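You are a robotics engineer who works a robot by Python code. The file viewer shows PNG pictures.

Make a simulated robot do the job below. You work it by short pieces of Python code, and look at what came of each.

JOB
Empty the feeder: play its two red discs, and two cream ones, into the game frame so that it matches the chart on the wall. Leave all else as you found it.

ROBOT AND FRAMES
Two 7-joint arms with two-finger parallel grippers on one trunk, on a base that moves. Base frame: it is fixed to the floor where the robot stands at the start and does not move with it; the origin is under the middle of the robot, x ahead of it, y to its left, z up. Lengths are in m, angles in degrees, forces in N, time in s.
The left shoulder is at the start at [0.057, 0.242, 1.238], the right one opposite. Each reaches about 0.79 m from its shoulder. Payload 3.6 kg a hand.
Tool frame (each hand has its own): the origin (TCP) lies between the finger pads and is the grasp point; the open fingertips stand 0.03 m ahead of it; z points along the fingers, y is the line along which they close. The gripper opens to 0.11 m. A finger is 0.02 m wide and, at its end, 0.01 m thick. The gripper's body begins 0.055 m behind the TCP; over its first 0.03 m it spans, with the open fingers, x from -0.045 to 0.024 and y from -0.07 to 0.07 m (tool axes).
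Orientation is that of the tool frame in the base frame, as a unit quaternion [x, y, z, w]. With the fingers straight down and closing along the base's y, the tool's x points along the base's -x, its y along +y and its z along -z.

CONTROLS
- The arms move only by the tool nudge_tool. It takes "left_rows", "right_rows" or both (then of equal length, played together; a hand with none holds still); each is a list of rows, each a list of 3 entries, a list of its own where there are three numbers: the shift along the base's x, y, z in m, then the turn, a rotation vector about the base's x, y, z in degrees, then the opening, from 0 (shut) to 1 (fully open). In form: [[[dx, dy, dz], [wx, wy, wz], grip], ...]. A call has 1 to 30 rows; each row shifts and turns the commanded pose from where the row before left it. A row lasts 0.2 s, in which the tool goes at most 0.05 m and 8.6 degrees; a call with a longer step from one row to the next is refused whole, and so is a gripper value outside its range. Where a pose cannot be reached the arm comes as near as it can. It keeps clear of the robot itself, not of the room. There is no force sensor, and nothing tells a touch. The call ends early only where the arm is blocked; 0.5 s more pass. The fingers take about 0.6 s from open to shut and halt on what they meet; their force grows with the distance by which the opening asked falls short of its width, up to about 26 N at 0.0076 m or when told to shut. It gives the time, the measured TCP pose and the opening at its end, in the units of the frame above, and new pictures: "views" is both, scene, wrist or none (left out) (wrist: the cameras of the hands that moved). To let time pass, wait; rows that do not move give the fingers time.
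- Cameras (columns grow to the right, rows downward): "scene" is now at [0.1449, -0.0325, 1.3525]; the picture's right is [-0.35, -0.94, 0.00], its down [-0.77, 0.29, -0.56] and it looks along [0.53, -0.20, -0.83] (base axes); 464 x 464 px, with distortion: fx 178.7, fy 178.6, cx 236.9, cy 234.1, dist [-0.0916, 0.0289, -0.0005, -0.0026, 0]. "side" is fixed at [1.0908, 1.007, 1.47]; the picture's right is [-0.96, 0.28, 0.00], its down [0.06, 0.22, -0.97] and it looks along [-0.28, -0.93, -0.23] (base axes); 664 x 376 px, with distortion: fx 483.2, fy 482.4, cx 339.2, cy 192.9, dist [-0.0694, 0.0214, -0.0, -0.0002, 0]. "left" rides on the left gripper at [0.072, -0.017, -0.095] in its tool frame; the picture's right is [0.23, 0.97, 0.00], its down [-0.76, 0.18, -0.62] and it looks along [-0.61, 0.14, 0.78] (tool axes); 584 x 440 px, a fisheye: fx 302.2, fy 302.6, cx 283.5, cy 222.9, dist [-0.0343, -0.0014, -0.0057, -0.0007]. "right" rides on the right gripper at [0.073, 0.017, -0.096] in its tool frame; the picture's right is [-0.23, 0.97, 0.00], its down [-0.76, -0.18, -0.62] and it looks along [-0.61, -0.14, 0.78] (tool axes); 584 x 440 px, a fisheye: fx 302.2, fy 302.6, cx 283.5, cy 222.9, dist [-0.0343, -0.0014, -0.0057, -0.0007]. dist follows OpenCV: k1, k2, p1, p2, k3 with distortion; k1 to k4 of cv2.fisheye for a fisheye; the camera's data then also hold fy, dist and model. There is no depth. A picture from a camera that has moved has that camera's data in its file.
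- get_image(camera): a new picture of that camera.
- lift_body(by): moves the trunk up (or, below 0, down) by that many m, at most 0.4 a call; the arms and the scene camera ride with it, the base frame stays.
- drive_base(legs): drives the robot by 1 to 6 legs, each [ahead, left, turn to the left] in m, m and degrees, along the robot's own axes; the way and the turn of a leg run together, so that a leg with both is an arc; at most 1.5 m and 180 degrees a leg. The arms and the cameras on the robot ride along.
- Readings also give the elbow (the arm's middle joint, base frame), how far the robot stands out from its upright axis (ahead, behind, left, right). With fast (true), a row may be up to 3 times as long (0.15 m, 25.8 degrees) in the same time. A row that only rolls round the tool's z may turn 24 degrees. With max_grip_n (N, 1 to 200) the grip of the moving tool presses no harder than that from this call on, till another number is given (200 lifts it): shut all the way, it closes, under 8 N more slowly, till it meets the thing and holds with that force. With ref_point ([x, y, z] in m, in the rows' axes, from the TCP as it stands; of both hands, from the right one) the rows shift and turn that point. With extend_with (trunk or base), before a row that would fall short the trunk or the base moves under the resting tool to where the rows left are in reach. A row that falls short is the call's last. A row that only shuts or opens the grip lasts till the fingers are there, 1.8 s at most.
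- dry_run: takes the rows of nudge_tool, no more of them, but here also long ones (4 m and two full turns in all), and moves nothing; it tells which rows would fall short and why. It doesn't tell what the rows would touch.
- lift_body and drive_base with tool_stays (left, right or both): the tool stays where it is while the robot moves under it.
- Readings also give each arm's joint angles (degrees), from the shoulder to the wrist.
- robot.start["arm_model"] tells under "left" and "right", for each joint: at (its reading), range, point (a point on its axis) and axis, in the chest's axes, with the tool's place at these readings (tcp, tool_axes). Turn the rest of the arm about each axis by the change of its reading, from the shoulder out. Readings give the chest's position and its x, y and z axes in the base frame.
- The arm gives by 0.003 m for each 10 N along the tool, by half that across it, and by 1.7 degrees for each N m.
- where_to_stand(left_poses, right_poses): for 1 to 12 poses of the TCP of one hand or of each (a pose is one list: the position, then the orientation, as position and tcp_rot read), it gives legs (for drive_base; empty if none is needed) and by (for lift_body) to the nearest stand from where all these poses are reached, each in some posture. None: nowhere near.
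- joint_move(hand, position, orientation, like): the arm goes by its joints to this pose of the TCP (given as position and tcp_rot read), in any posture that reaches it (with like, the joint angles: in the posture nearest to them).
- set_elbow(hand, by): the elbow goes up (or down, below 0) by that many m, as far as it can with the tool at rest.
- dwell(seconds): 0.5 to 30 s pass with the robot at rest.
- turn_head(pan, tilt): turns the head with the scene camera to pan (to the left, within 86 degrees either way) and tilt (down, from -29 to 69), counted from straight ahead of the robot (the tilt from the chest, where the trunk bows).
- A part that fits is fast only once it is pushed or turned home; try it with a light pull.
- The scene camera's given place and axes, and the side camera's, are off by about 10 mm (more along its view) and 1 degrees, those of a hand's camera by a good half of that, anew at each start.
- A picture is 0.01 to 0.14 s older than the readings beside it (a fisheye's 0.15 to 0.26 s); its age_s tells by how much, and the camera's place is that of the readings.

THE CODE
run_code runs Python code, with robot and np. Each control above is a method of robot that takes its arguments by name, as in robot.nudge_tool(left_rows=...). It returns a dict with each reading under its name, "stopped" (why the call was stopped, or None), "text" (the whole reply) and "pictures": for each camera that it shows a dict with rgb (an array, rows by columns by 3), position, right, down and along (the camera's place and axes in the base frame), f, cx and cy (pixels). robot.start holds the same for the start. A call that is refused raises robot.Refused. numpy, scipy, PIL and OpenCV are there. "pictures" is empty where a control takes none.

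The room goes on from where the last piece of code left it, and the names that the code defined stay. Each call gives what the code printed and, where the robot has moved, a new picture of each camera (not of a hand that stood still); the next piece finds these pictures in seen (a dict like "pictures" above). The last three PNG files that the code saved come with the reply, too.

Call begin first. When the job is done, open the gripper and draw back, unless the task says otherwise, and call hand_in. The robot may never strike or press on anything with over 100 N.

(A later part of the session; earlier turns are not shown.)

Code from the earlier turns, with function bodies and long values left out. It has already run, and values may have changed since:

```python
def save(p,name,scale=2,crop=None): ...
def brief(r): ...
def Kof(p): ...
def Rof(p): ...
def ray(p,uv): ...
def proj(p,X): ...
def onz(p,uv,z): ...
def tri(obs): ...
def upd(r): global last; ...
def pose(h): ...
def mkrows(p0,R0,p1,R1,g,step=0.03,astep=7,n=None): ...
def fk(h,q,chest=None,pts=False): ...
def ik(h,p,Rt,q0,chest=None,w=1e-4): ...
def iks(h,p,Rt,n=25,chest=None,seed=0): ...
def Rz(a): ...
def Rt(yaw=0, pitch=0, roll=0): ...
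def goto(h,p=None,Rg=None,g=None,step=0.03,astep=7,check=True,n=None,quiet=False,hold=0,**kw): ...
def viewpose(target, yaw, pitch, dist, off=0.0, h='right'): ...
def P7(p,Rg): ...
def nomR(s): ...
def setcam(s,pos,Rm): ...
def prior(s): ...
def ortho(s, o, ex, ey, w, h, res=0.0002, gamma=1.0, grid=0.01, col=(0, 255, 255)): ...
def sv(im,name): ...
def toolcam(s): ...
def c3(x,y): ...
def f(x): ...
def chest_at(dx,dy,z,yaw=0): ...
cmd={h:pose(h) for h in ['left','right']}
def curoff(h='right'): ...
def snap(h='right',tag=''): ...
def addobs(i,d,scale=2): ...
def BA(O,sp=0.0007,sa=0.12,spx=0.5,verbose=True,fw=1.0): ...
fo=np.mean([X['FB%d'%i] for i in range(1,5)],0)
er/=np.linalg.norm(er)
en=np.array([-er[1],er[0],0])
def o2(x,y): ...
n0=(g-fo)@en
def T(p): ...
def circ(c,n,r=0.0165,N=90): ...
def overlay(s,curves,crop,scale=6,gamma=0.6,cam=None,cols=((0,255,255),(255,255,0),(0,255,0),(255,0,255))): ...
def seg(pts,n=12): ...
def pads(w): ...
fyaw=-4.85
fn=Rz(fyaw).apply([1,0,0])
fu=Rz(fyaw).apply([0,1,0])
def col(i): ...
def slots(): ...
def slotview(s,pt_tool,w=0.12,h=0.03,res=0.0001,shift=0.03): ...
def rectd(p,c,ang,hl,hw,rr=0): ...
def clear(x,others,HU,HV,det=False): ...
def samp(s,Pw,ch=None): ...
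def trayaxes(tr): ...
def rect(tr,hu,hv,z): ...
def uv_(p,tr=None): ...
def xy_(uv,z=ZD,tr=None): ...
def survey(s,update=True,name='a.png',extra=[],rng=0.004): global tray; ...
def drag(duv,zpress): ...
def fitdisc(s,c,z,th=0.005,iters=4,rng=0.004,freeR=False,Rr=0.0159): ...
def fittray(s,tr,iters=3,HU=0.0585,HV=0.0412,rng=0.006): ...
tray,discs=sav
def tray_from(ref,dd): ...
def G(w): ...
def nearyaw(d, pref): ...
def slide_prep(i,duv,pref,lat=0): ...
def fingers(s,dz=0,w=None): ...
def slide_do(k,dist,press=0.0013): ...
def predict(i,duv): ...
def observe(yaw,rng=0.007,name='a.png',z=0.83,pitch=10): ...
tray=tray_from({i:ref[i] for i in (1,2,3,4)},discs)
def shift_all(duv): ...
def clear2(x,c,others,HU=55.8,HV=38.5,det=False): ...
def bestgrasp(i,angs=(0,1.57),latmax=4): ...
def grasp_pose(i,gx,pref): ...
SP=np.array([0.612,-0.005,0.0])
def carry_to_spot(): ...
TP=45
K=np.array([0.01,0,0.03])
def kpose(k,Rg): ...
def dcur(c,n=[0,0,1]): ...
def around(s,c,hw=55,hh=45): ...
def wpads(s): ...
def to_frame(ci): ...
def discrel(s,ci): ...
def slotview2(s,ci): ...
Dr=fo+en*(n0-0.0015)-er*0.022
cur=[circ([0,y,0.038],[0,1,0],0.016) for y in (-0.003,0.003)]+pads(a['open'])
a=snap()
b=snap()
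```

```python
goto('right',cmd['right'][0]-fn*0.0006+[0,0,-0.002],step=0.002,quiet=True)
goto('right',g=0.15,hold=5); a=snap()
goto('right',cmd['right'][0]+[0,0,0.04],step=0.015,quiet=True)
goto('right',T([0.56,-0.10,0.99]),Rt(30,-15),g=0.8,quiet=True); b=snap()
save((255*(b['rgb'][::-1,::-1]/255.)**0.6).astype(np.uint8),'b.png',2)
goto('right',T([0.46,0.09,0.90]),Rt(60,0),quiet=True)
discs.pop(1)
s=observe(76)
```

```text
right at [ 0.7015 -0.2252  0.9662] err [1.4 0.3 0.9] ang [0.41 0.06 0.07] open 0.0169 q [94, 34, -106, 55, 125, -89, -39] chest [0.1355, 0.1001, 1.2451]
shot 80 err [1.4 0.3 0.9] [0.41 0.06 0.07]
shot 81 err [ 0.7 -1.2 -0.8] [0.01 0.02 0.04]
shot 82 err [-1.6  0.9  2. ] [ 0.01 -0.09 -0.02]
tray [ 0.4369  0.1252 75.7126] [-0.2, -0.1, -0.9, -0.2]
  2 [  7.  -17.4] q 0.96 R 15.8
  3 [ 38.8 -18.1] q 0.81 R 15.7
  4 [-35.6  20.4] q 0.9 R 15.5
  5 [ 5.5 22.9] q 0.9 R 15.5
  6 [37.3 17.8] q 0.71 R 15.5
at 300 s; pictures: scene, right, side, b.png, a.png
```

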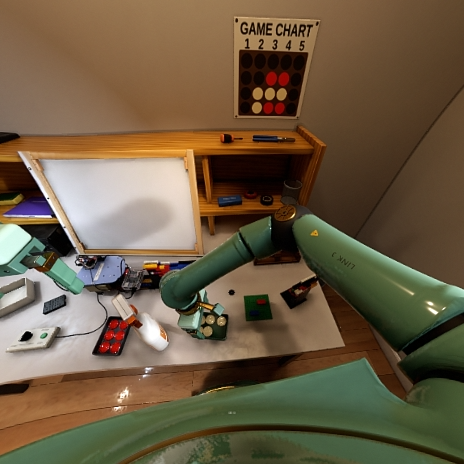

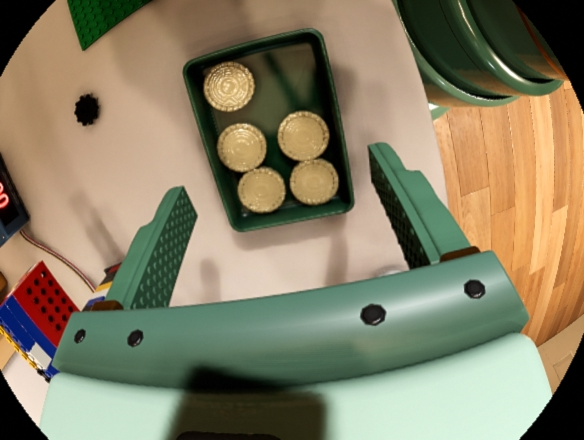

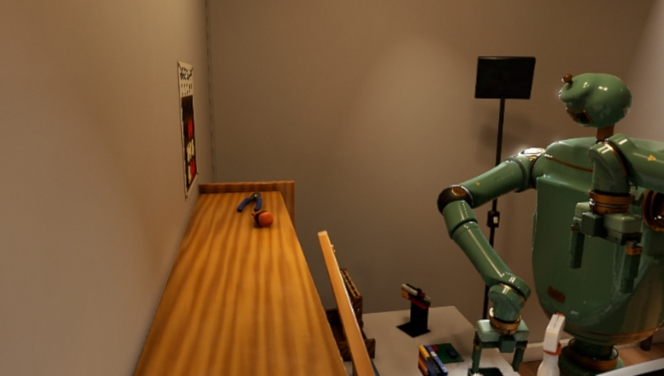

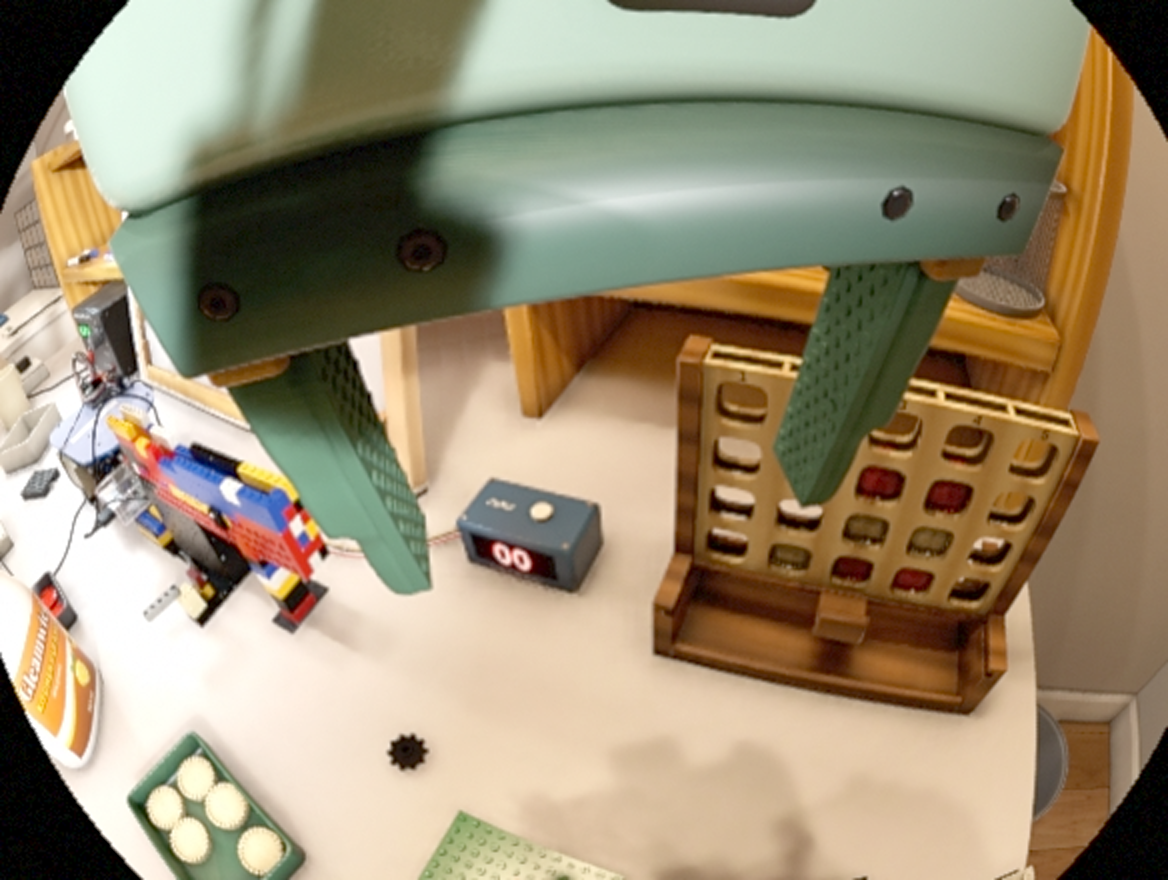

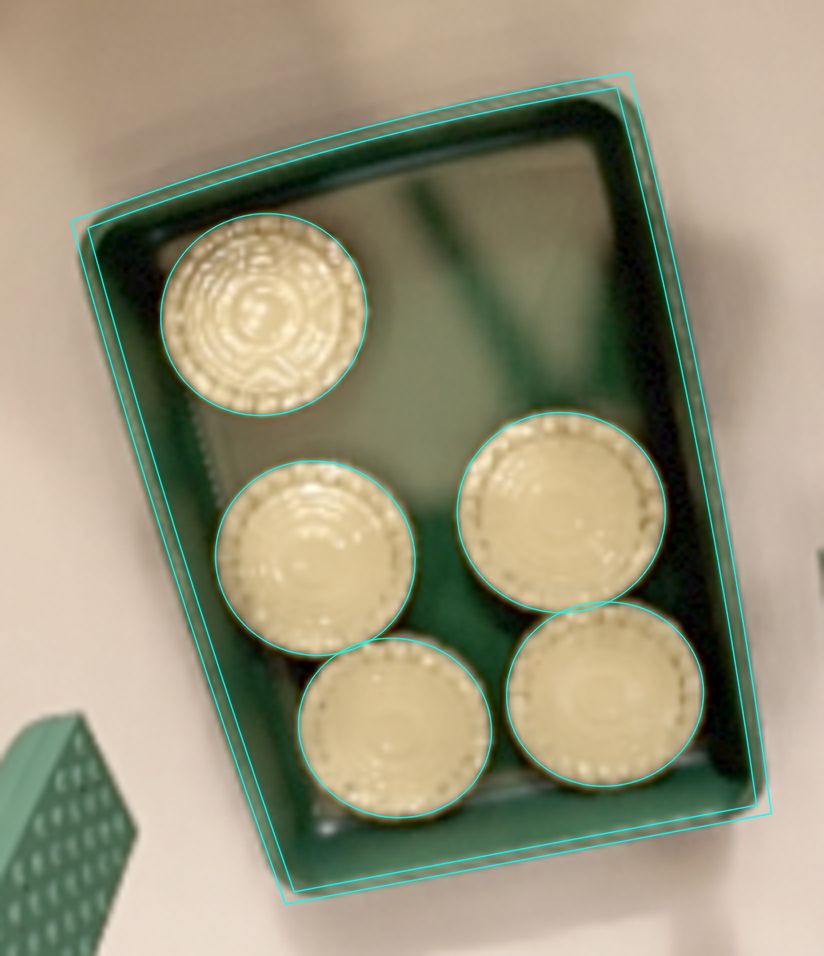

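```python
k=slide_prep(4,(0,-1),76); s=slide_do(k,0.020,press=0.0008); shift_all((0,9)); predict(4,(0,-19))
s=observe(76)
```

```text
opening 0.05962900750927677 yaw 75.71260055766467
shot 83 err [-0.6 -0.5  0.2] [ 0.32 -0.04  0.07]
pose error [-0.3 -0.3 -0.8] open 0.0593
right at [0.4148 0.0953 0.7802] err [0.2 0.6 2.4] ang [ 0.3  -0.2   0.07] open 0.0592 q [80, 5, -125, 98, 84, -68, 48] chest [0.137, 0.1003, 1.2385]
right at [0.4157 0.0961 0.7799] err [1.1 1.4 2.1] ang [-0.11 -0.23  0.07] open 0.0363 q [80, 4, -125, 98, 84, -68, 48] chest [0.1372, 0.1004, 1.2384]
shot 84 err [1.1 1.4 2.1] [-0.11 -0.23  0.07]
shot 85 err [2.1 2.5 0.7] [-0.05  0.02  0.22]
tray [ 0.4467  0.1237 75.6273] [-0.4, -0.2, -1.2, -0.1]
  2 [  6.7 -17.5] q 0.99 R 15.8
  3 [ 38.8 -18.4] q 0.78 R 15.6
  4 [-35.5   1.3] q 0.97 R 15.8
  5 [ 5.6 23.2] q 0.9 R 15.6
  6 [37.5 17.7] q 0.75 R 15.5
at 313 s; pictures: scene, right, side, a.png
```

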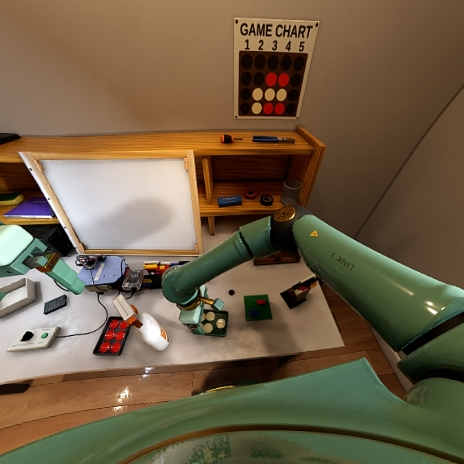

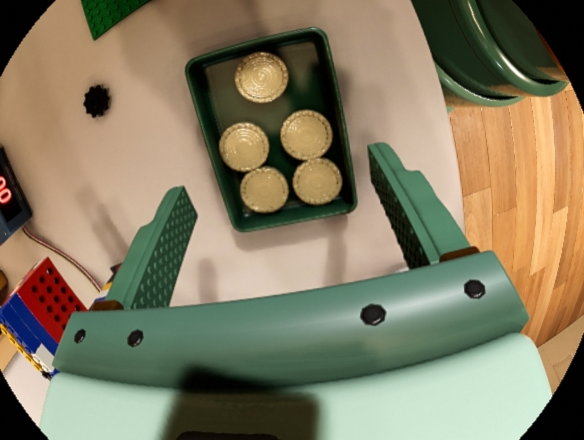

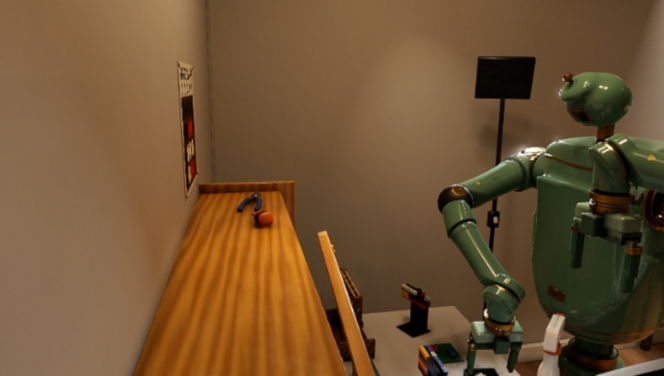

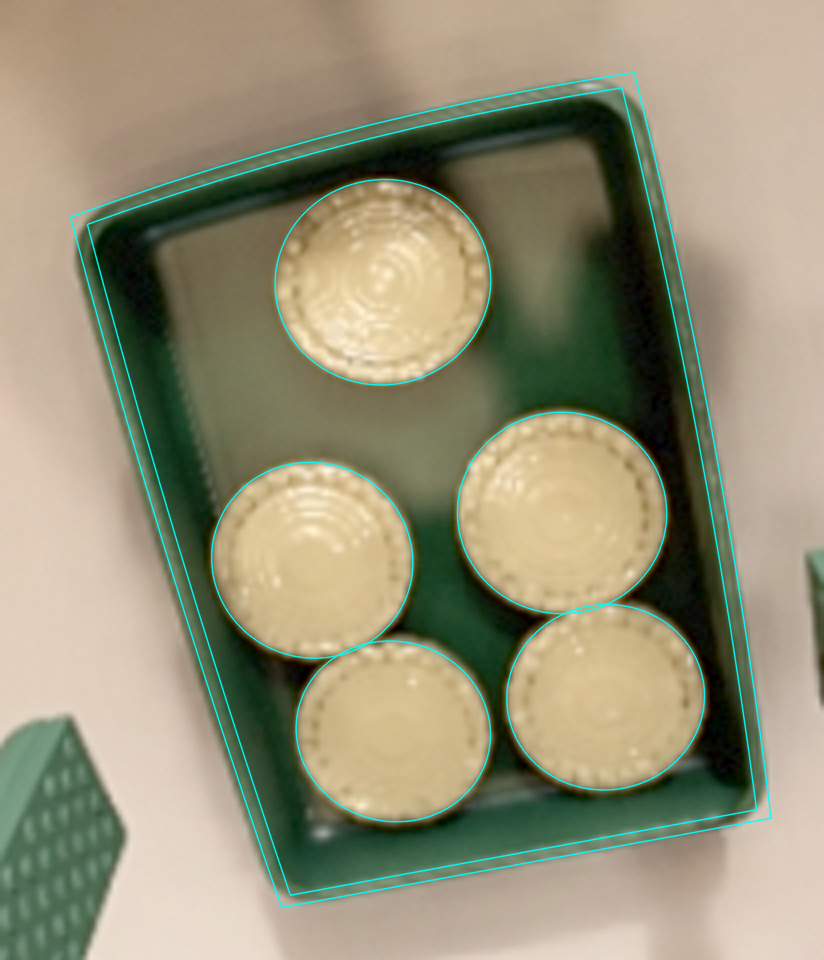

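```python
p=discs[4].copy(); yaw=tray[2]
goto('right',T([p[0],p[1],0.815]),Rt(yaw),g=G(0.042),hold=5,quiet=True)
goto('right',T([p[0],p[1],0.793]),step=0.01,quiet=True); a=snap(); print(a['bp']-p,a['open'])
assert a['open']<0.044
goto('right',cmd['right'][0]+np.array([p[0],p[1],0.782])-a['bp'],step=0.003,quiet=True)
goto('right',cmd['right'][0]+[0,0,-0.008],step=0.002); a=snap(); print(a['bp'])
goto('right',g=0,hold=5,max_grip_n=12)
goto('right',cmd['right'][0]+[0,0,0.012],step=0.003,quiet=True)
goto('right',cmd['right'][0]+[0,0,0.04],step=0.008); b=snap()
sv(np.vstack([overlay(s,[circ([0,0,0.028+dz],[0,0,1],0.016) for dz in (-0.003,0.003)],(180,100,390,240),4,cam=toolcam(s)) for s in (a,b)]),'a.png')
```

```text
shot 86 err [1.5 0.7 0. ] [0.18 0.14 0.15]
[ 0.00116317 -0.00010614  0.04668436] 0.042
right at [0.4384 0.0877 0.774 ] err [ 0.5 -0.8  0.5] ang [0.2  0.3  0.15] open 0.042 q [79, 6, -125, 93, 86, -66, 42] chest [0.1358, 0.1003, 1.2385]
shot 87 err [ 0.7 -1.   0.5] [0.18 0.14 0.15]
[0.43852891 0.08813553 0.77399251]
right at [0.4388 0.0878 0.7745] err [ 0.9 -0.7  1. ] ang [ 0.07 -0.09 -0.01] open 0.0309 q [79, 6, -125, 93, 86, -66, 42] chest [0.1358, 0.1002, 1.2385]
right at [0.4382 0.088  0.826 ] err [ 0.3 -0.5  0.5] ang [ 0.07 -0.09 -0.01] open 0.0309 q [86, 7, -122, 101, 91, -70, 46] chest [0.1359, 0.1003, 1.2385]
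shot 88 err [ 0.3 -0.5  0.2] [ 0.07 -0.09 -0.01]
at 325 s; pictures: scene, right, side, a.png
```

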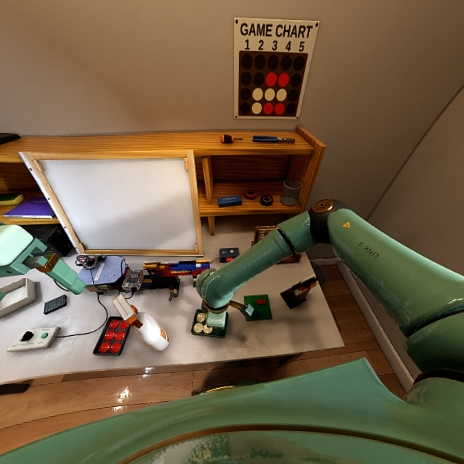

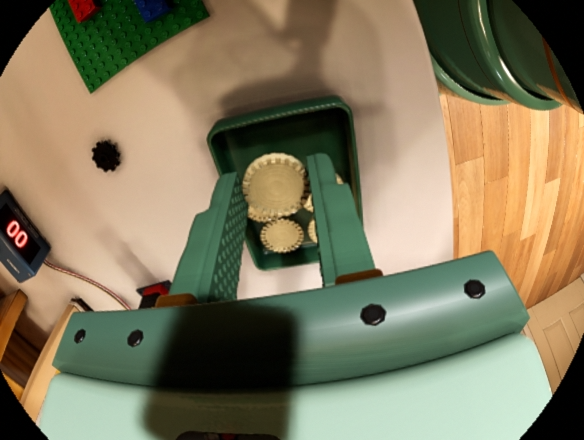

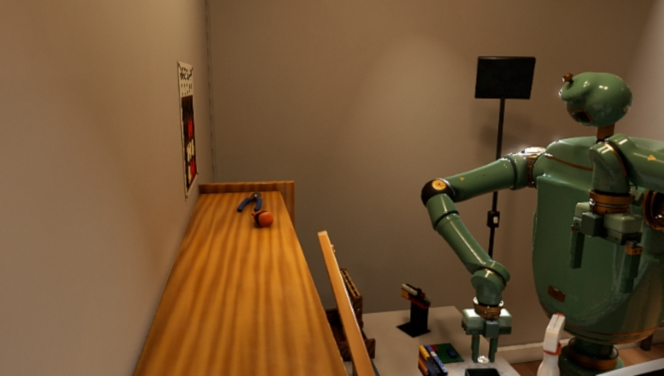

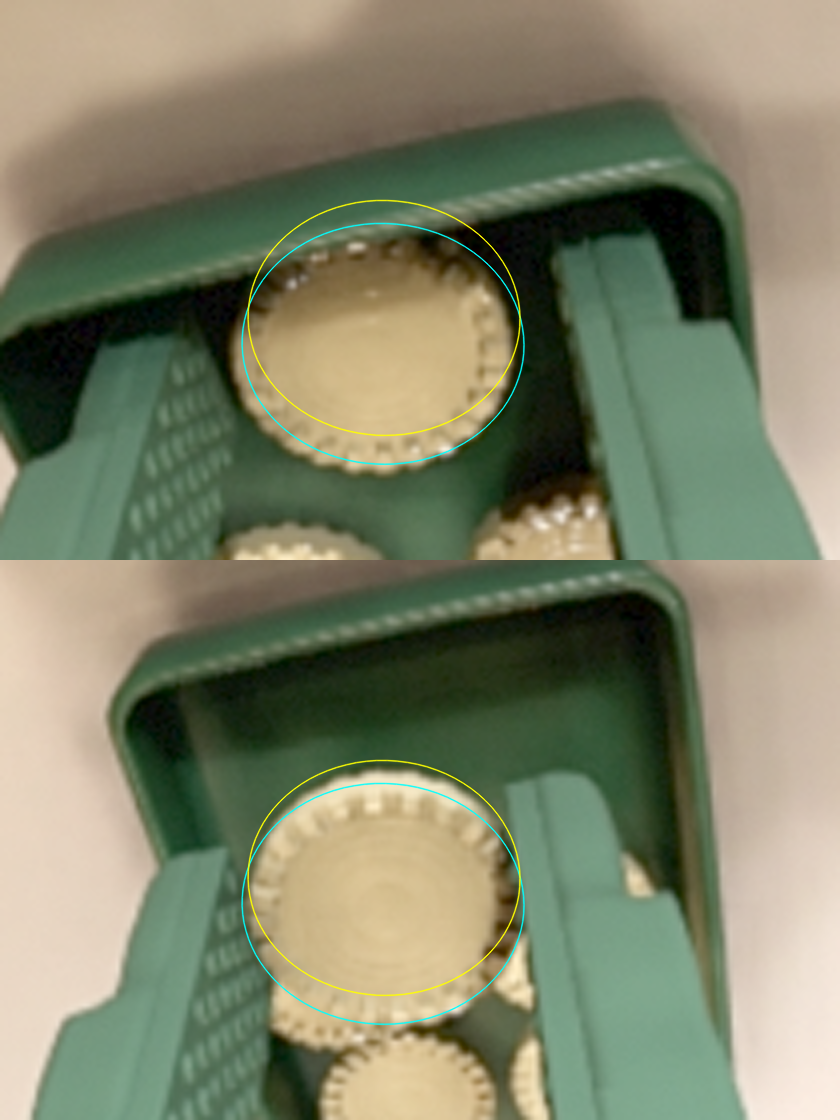

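```python
a=carry_to_spot(); print(a['bp'])
goto('right',cmd['right'][0]+[0,0,0.7722-a['bp'][2]],step=0.002); a=snap(); print(a['bp'])
dd=a['bp']+a['bR'].apply([-0.0005,0,0.028]); dd[2]=0.7433
goto('right',g=G(0.044),hold=3,quiet=True); a=snap()
goto('right',cmd['right'][0]+[0,0,0.025],step=0.008,quiet=True); a2=snap()
Rg=Rt(0,-TP)
goto('right',T(kpose([SP[0],SP[1],0.785],Rg)),Rg,astep=5); b=snap()
goto('right',T(kpose([dd[0]-0.003,dd[1],0.757],Rg)),Rg,step=0.007); c=snap()
print(dd)
ims=[overlay(s,dcur(dd),around(s,dd),5,gamma=0.5) for s in (a,a2,b,c)]
sv(np.vstack([np.hstack(ims[:2]),np.hstack(ims[2:])]),'a.png')
```

```text
right at [ 0.6124 -0.0053  0.8113] err [ 1.7 -0.1  1.7] ang [ 0.11 -0.11  0.34] open 0.0309 q [86, 13, -121, 68, 110, -64, 74] chest [0.1362, 0.1004, 1.2402]
right at [ 0.6098 -0.0054  0.7827] err [-1.  -0.3  1.1] ang [ 0.11 -0.    0.46] open 0.0309 q [81, 12, -121, 63, 108, -62, 71] chest [0.1361, 0.1005, 1.2402]
shot 89 err [-1.1 -0.5  1.2] [ 0.11 -0.    0.46]
[ 0.61006669 -0.00524595  0.78297188]
right at [ 0.6115 -0.0052  0.7732] err [ 0.7 -0.1  2.4] ang [ 0.11 -0.    0.46] open 0.0309 q [80, 11, -121, 60, 108, -62, 70] chest [0.1361, 0.1005, 1.2402]
shot 90 err [ 0.6 -0.   2.5] [ 0.11 -0.    0.46]
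[ 0.61125996 -0.00523247  0.77257804]
shot 91 err [1.  0.1 2. ] [ 0.11 -0.11 -0.11]
shot 92 err [0.3 0.2 2.9] [ 0.11 -0.11 -0.11]
right at [ 0.5968 -0.0054  0.8144] err [-0.5 -0.5  2.8] ang [ 0.11 -0.03  0.04] open 0.0438 q [77, 22, -123, 97, 34, -77, 138] chest [0.1366, 0.1018, 1.24]
shot 93 err [-0.6 -0.4  2.7] [ 0.11 -0.03  0.04]
right at [ 0.5934 -0.0066  0.7848] err [-0.8 -1.6  1.7] ang [ 0.11 -0.03  0.04] open 0.0438 q [71, 21, -121, 92, 29, -75, 137] chest [0.1352, 0.0993, 1.2408]
shot 94 err [-0.7 -1.5  2.1] [ 0.11 -0.03  0.04]
[ 0.61177111 -0.00519764  0.7433    ]
at 342 s; pictures: scene, right, side, a.png
```

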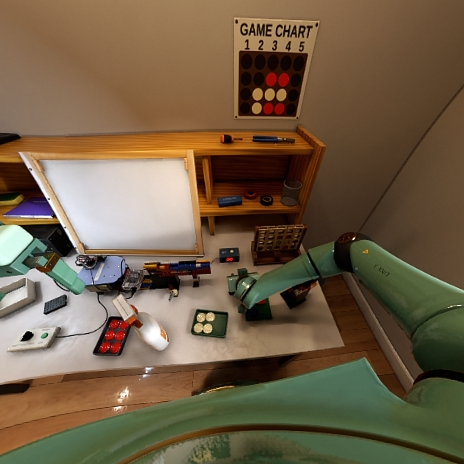

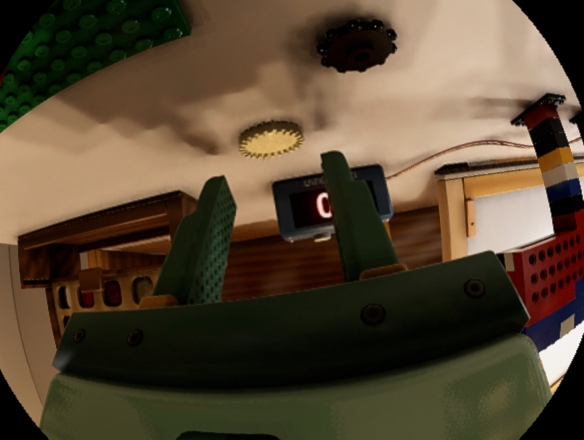

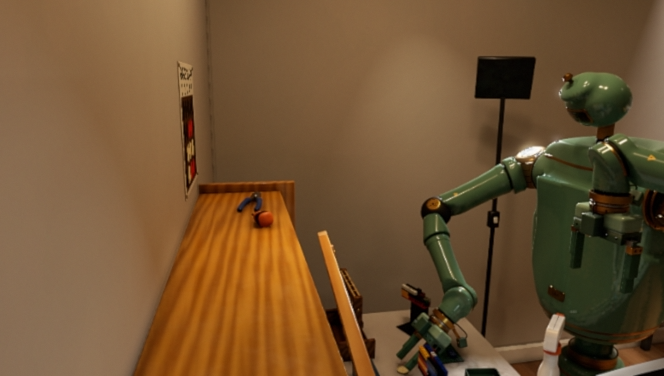

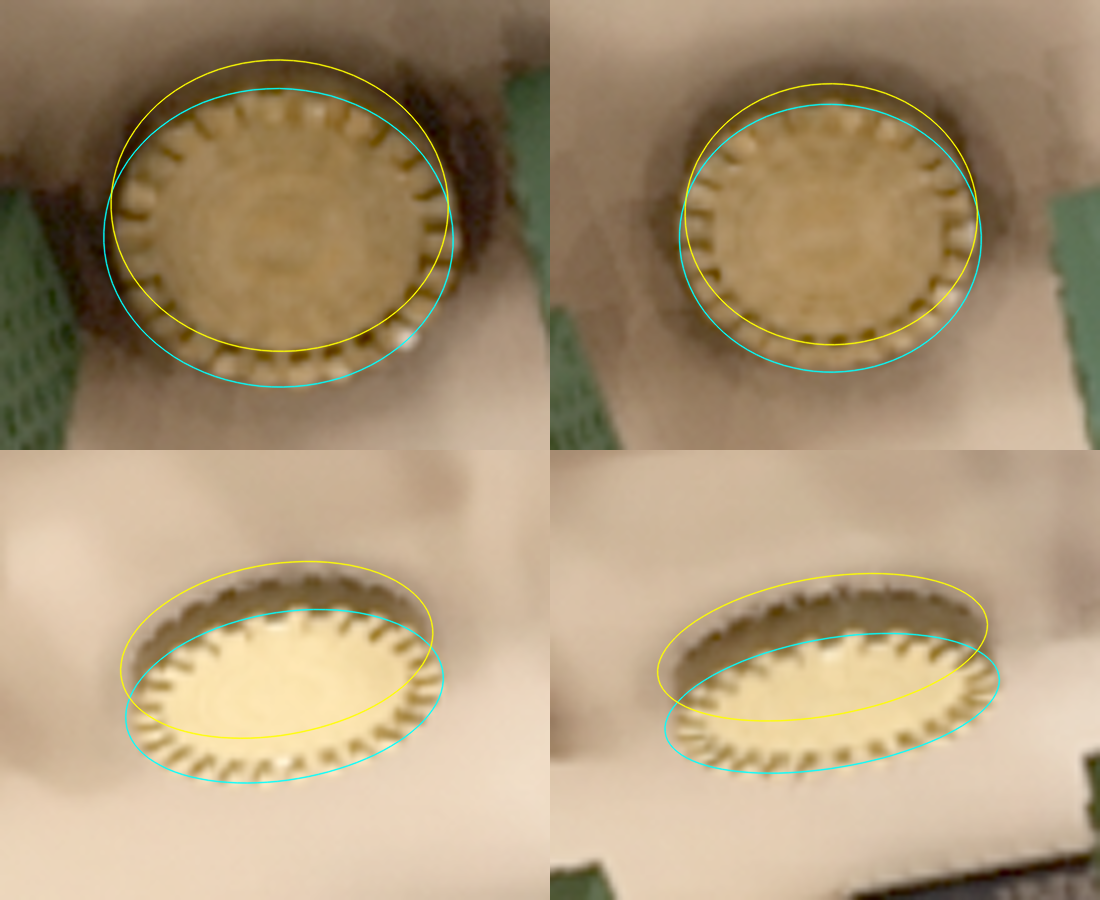

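```python
dd=np.array([0.6118,-0.0049,0.7437])
kn=c['bp']+c['bR'].apply(K); print(kn)
goto('right',cmd['right'][0]+np.array([0.6092,dd[1],0.7445])-kn,step=0.003); d=snap(); kn=d['bp']+d['bR'].apply(K); print(kn)
goto('right',cmd['right'][0]+np.array([0,0,0.7412-kn[2]]),step=0.001); e=snap(); kn=e['bp']+e['bR'].apply(K); print(kn)
sv(np.vstack([overlay(s,dcur(dd)+wpads(s),around(s,dd,90,45),6,gamma=0.5) for s in (d,e)]),'b.png')
```

```text
[ 0.60758376 -0.00613088  0.75704637]
right at [ 0.5963 -0.0047  0.7718] err [ 0.4 -1.   1.3] ang [ 0.11 -0.03  0.04] open 0.0438 q [70, 20, -121, 89, 28, -73, 136] chest [0.1354, 0.0996, 1.2408]
shot 95 err [ 0.3 -0.9  1.4] [ 0.11 -0.03  0.04]
[ 0.60995172 -0.00444661  0.74381792]
right at [ 0.5957 -0.0036  0.7697] err [-0.2  0.1  1.8] ang [ 0.11 -0.03  0.04] open 0.0438 q [70, 20, -121, 88, 27, -73, 136] chest [0.1354, 0.0996, 1.2408]
shot 96 err [-0.2  0.2  1.9] [ 0.11 -0.03  0.04]
[ 0.60926773 -0.0039486   0.74146763]
at 345 s; pictures: scene, right, side, b.png
```

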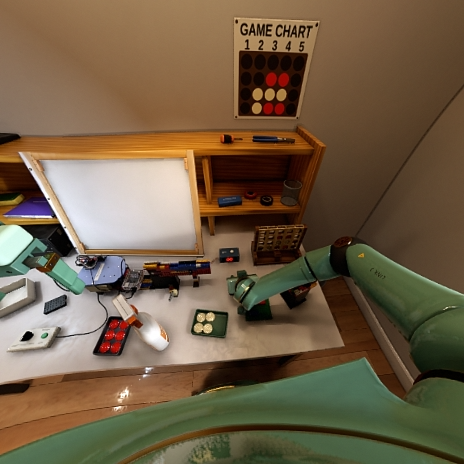

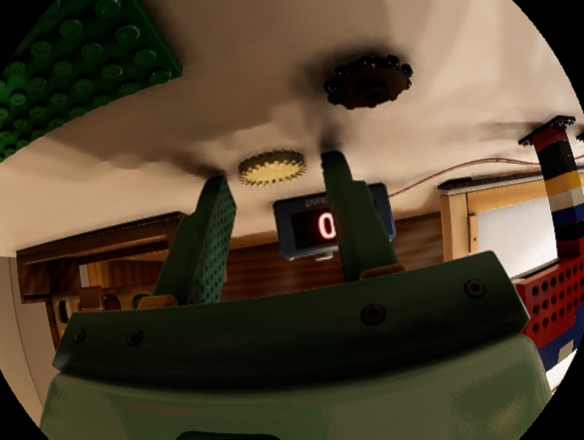

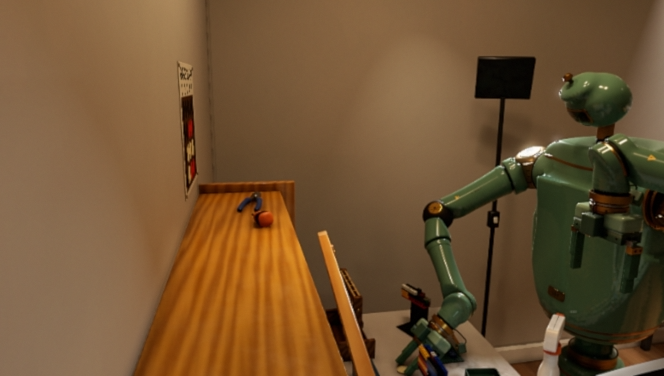

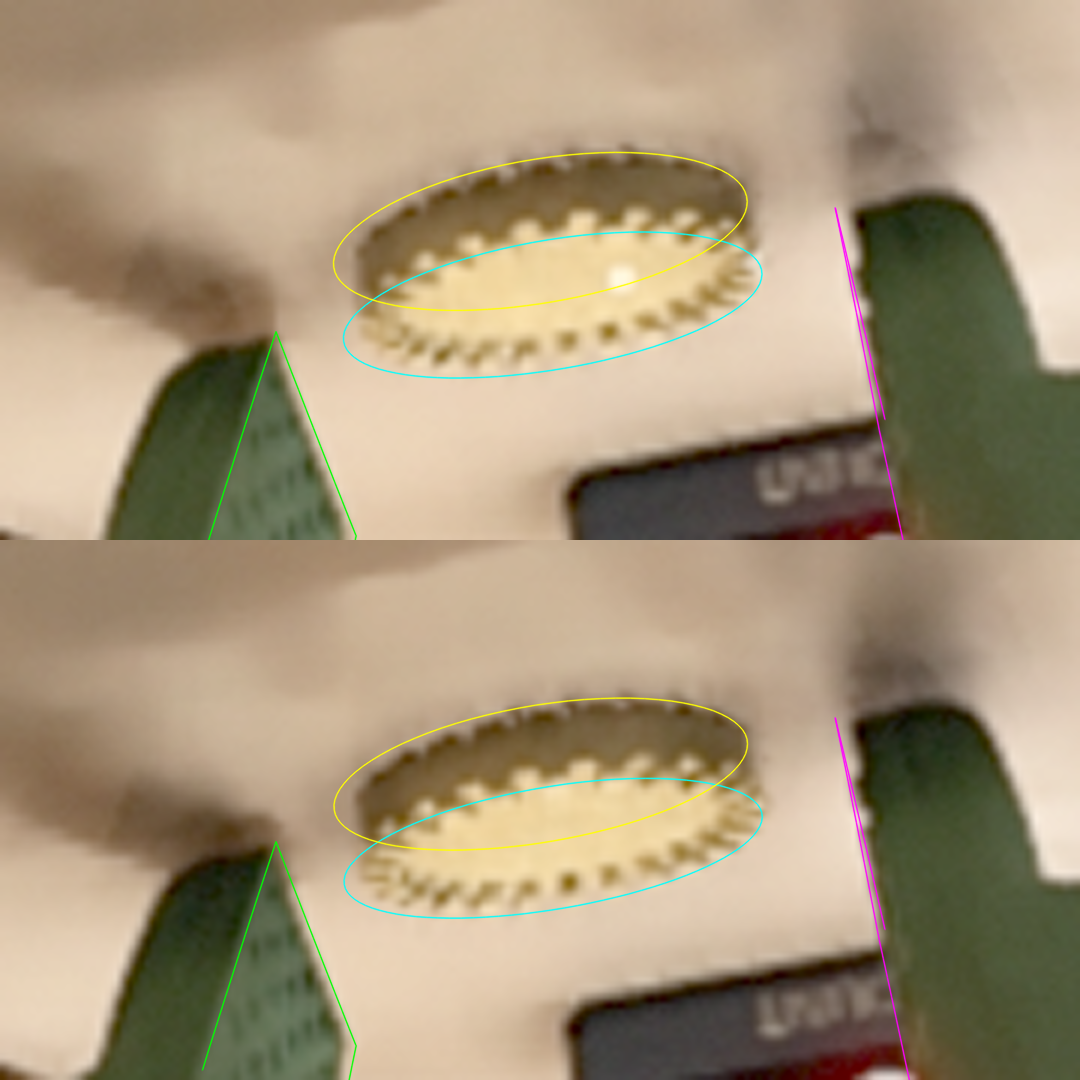

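```python
goto('right',cmd['right'][0]+np.array([0,0,-0.001]),quiet=True)
goto('right',g=0,hold=5,max_grip_n=12); a=snap()
dt=a['bR'].inv().apply(dd-a['bp']); dt[1]=0; nt=a['bR'].inv().apply([0,0,1]); print(dt,nt)
goto('right',cmd['right'][0]+[0,0,0.01],step=0.003,quiet=True)
goto('right',cmd['right'][0]+[0,0,0.06],step=0.012); b=snap()
sv(np.vstack([overlay(s,dcur(dt,nt)+pads(s['open']),(200,125,350,205),7,gamma=0.5,cam=toolcam(s)) for s in (a,b)]),'a.png')
```

```text
right at [ 0.5958 -0.0038  0.7684] err [-0.1 -0.1  1.5] ang [-0.04 -0.03  0.11] open 0.0309 q [69, 20, -121, 88, 27, -73, 136] chest [0.1354, 0.0996, 1.2408]
shot 97 err [-0.1 -0.1  1.5] [-0.04 -0.03  0.11]
[0.00604059 0.         0.02912586] [-7.07331420e-01 -6.37768185e-04 -7.06881783e-01]
right at [ 0.5942 -0.0037  0.8385] err [-1.7  0.   1.6] ang [-0.04 -0.03  0.11] open 0.0309 q [76, 25, -117, 102, 36, -81, 134] chest [0.1361, 0.1017, 1.2401]
shot 98 err [-1.8  0.   1.3] [-0.04 -0.03  0.11]
at 351 s; pictures: scene, right, side, a.png
```

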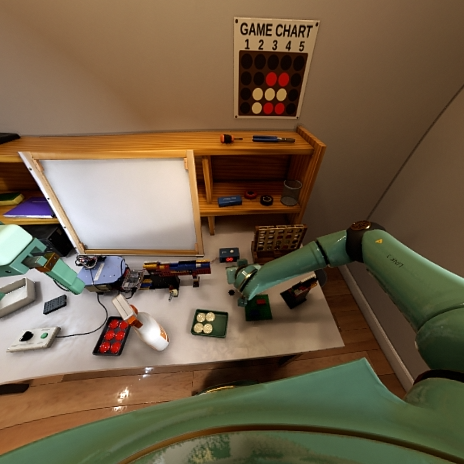

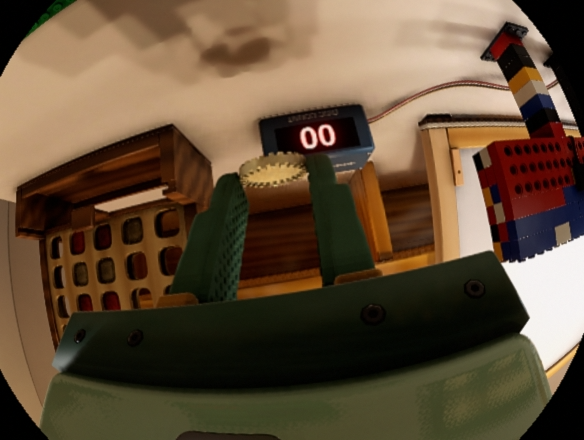

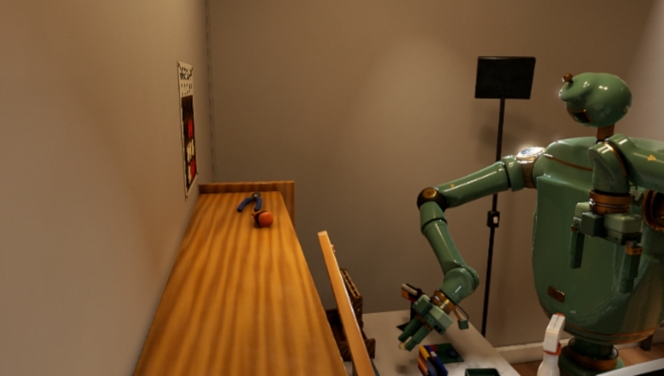

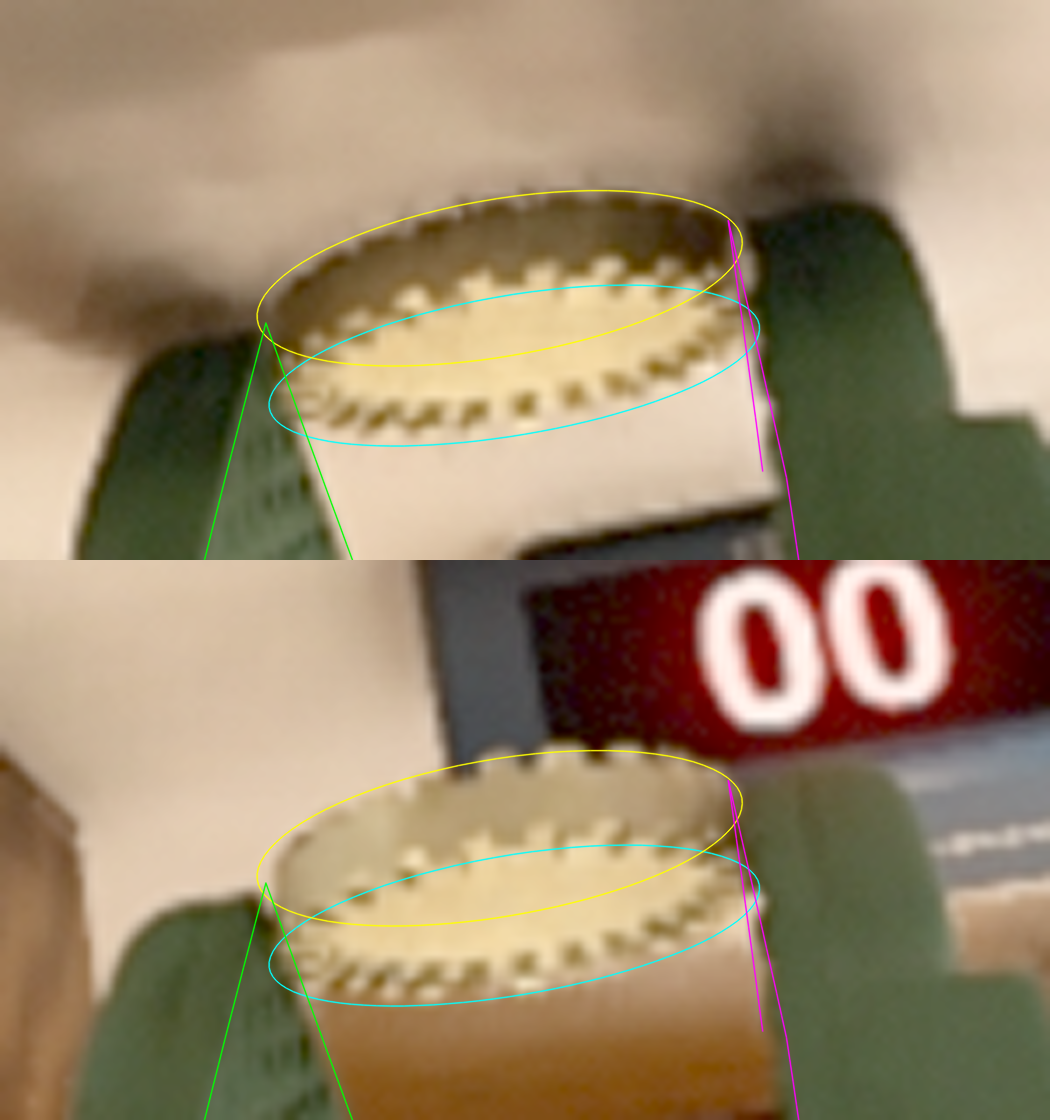

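```python
dt=dt-0.0006*nt
a=to_frame(2)
i1=slotview2(a,2); c,n=discrel(a,2)
e=c-col(2); goto('right',cmd['right'][0]-fn*(e@fn-0.001)-fu*(e@fu+0.0007)+[0,0,0.019-e[2]],step=0.004); b=snap()
i2=slotview2(b,2); sv(np.vstack([i1,i2]),'b.png')
c,n=discrel(b,2)
sv(overlay(b,slots()+dcur(c,n),(130,90,430,240),4,cols=[(0,255,255)]*5+[(255,0,255)]*2),'a.png')
```

```text
right at [ 0.5843 -0.03    0.9899] err [-1.1 -0.3  1.5] ang [-0.12  0.29  0.08] open 0.0309 q [108, 27, -127, 123, 61, -88, -35] chest [0.1358, 0.0999, 1.2386]
right at [ 0.6832 -0.1506  0.9677] err [ 1.5 -0.8  0.2] ang [-0.08  0.19 -0.02] open 0.0309 q [102, 44, -123, 104, 50, -61, -68] chest [0.1366, 0.1006, 1.2391]
shot 99 err [ 1.1 -1.   0.5] [-0.04  0.04 -0.13]
disc u,n,z -0.2 1.1 29.6 normal 0.001 0.001
disc u,n,z -0.2 1.1 29.6 normal 0.001 0.001
right at [ 0.6823 -0.1509  0.9587] err [ 0.7 -0.5  1.8] ang [0.02 0.03 0.02] open 0.0309 q [100, 44, -123, 104, 48, -61, -67] chest [0.1364, 0.1005, 1.2392]
shot 100 err [ 0.6 -0.8  1.7] [-0.04  0.04 -0.13]
disc u,n,z -0.7 0.3 19.6 normal 0.001 0.001
disc u,n,z -0.7 0.3 19.6 normal 0.001 0.001
at 364 s; pictures: scene, right, side, b.png, a.png
```

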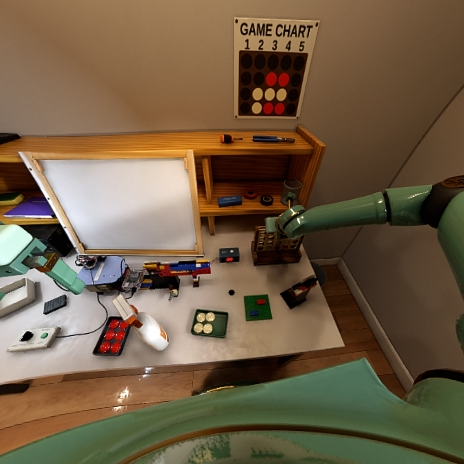

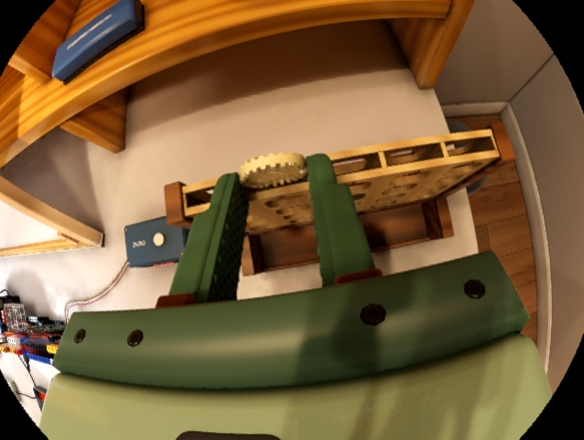

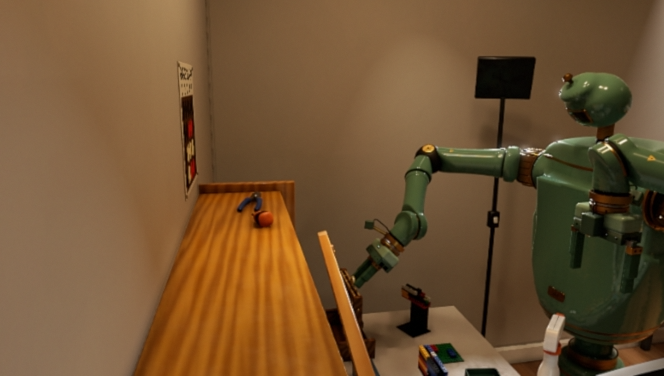

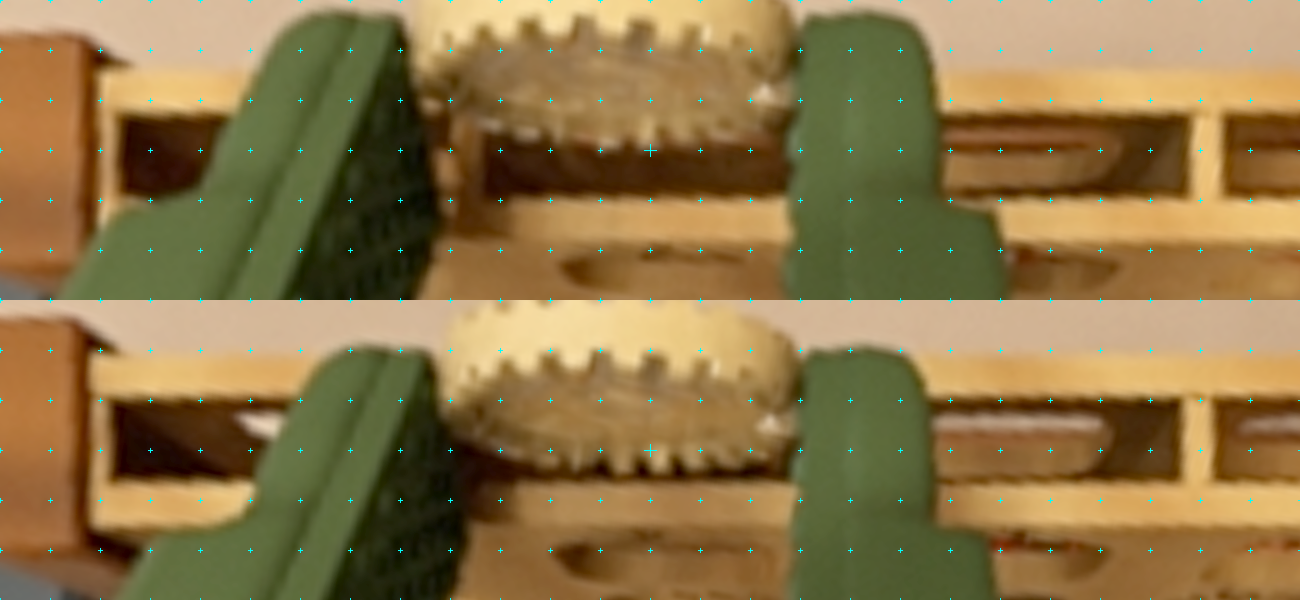

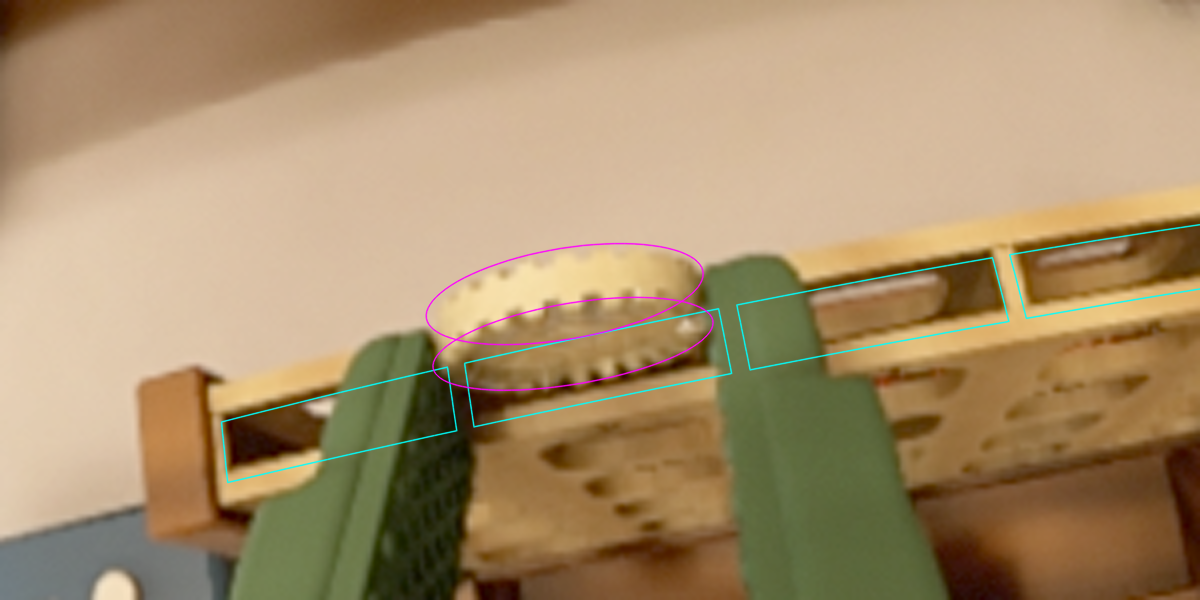

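```python
goto('right',cmd['right'][0]+fn*0.0011+[0,0,-0.0025],step=0.001); a=snap()
i1=slotview2(a,2)
sv(i1,'b.png')
```

```text
right at [ 0.6813 -0.1508  0.9565] err [-1.4 -0.3  2.1] ang [-0.04  0.04 -0.13] open 0.0309 q [100, 44, -123, 103, 48, -61, -67] chest [0.1363, 0.1005, 1.2392]
shot 101 err [-1.4 -0.2  2. ] [-0.04  0.04 -0.13]
disc u,n,z -1.1 1.0 17.5 normal 0.001 0.0
at 365 s; pictures: scene, side, b.png
```

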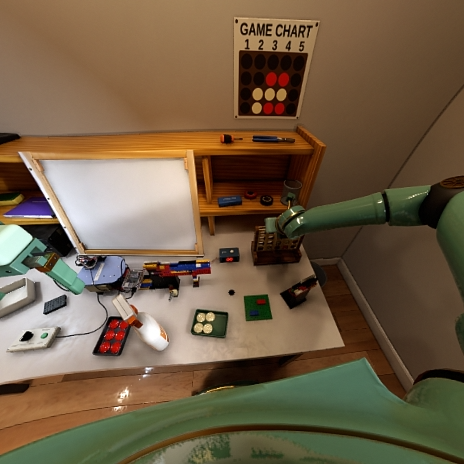

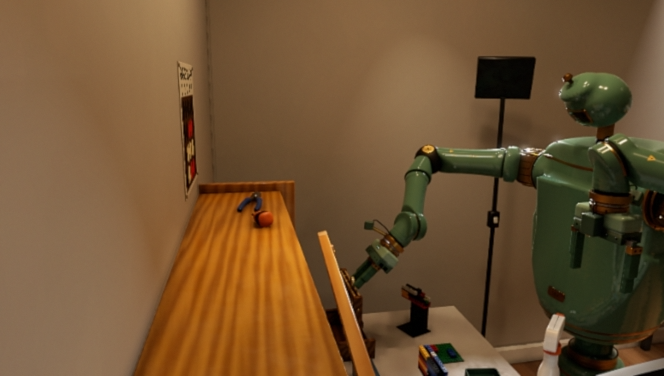

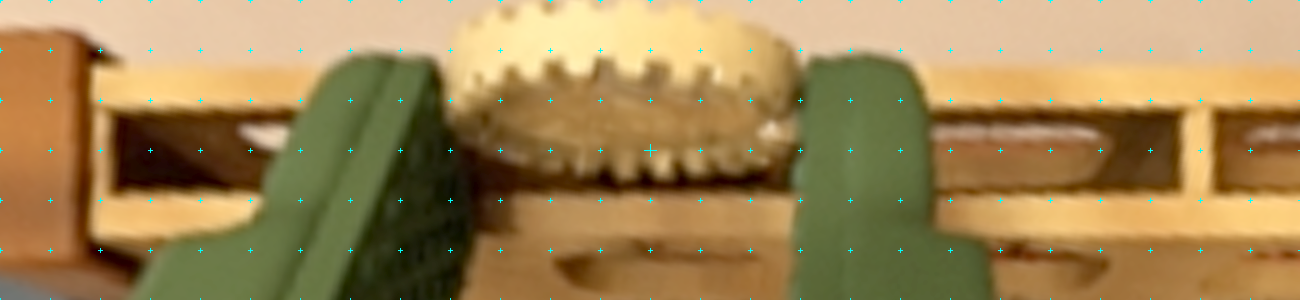

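```python
goto('right',cmd['right'][0]+[0,0,-0.0035],step=0.001); a=snap()
goto('right',cmd['right'][0]+[0,0,-0.0025],step=0.001); b=snap()
sv(np.vstack([slotview2(s,2) for s in (a,b)]),'b.png')
sv(np.vstack([overlay(s,dcur(dt,nt),(200,135,350,205),7,gamma=0.7,cam=toolcam(s)) for s in (a,b)]),'a.png')
```

```text
right at [ 0.6823 -0.1513  0.9529] err [-0.4 -0.8  2. ] ang [-0.04  0.04 -0.13] open 0.0309 q [100, 44, -123, 103, 47, -60, -67] chest [0.1361, 0.1005, 1.2392]
shot 102 err [-0.3 -0.8  1.8] [-0.04  0.04 -0.13]
right at [ 0.6828 -0.1507  0.951 ] err [ 0.1 -0.2  2.6] ang [-0.03  0.03  0.12] open 0.0309 q [99, 43, -123, 102, 47, -60, -66] chest [0.1364, 0.0996, 1.2403]
shot 103 err [ 0.1 -0.2  2.6] [-0.09  0.04 -0.03]
disc u,n,z -0.7 1.6 13.5 normal 0.001 0.001
disc u,n,z -0.5 2.0 11.8 normal 0.001 0.0
at 369 s; pictures: scene, right, side, b.png, a.png
```

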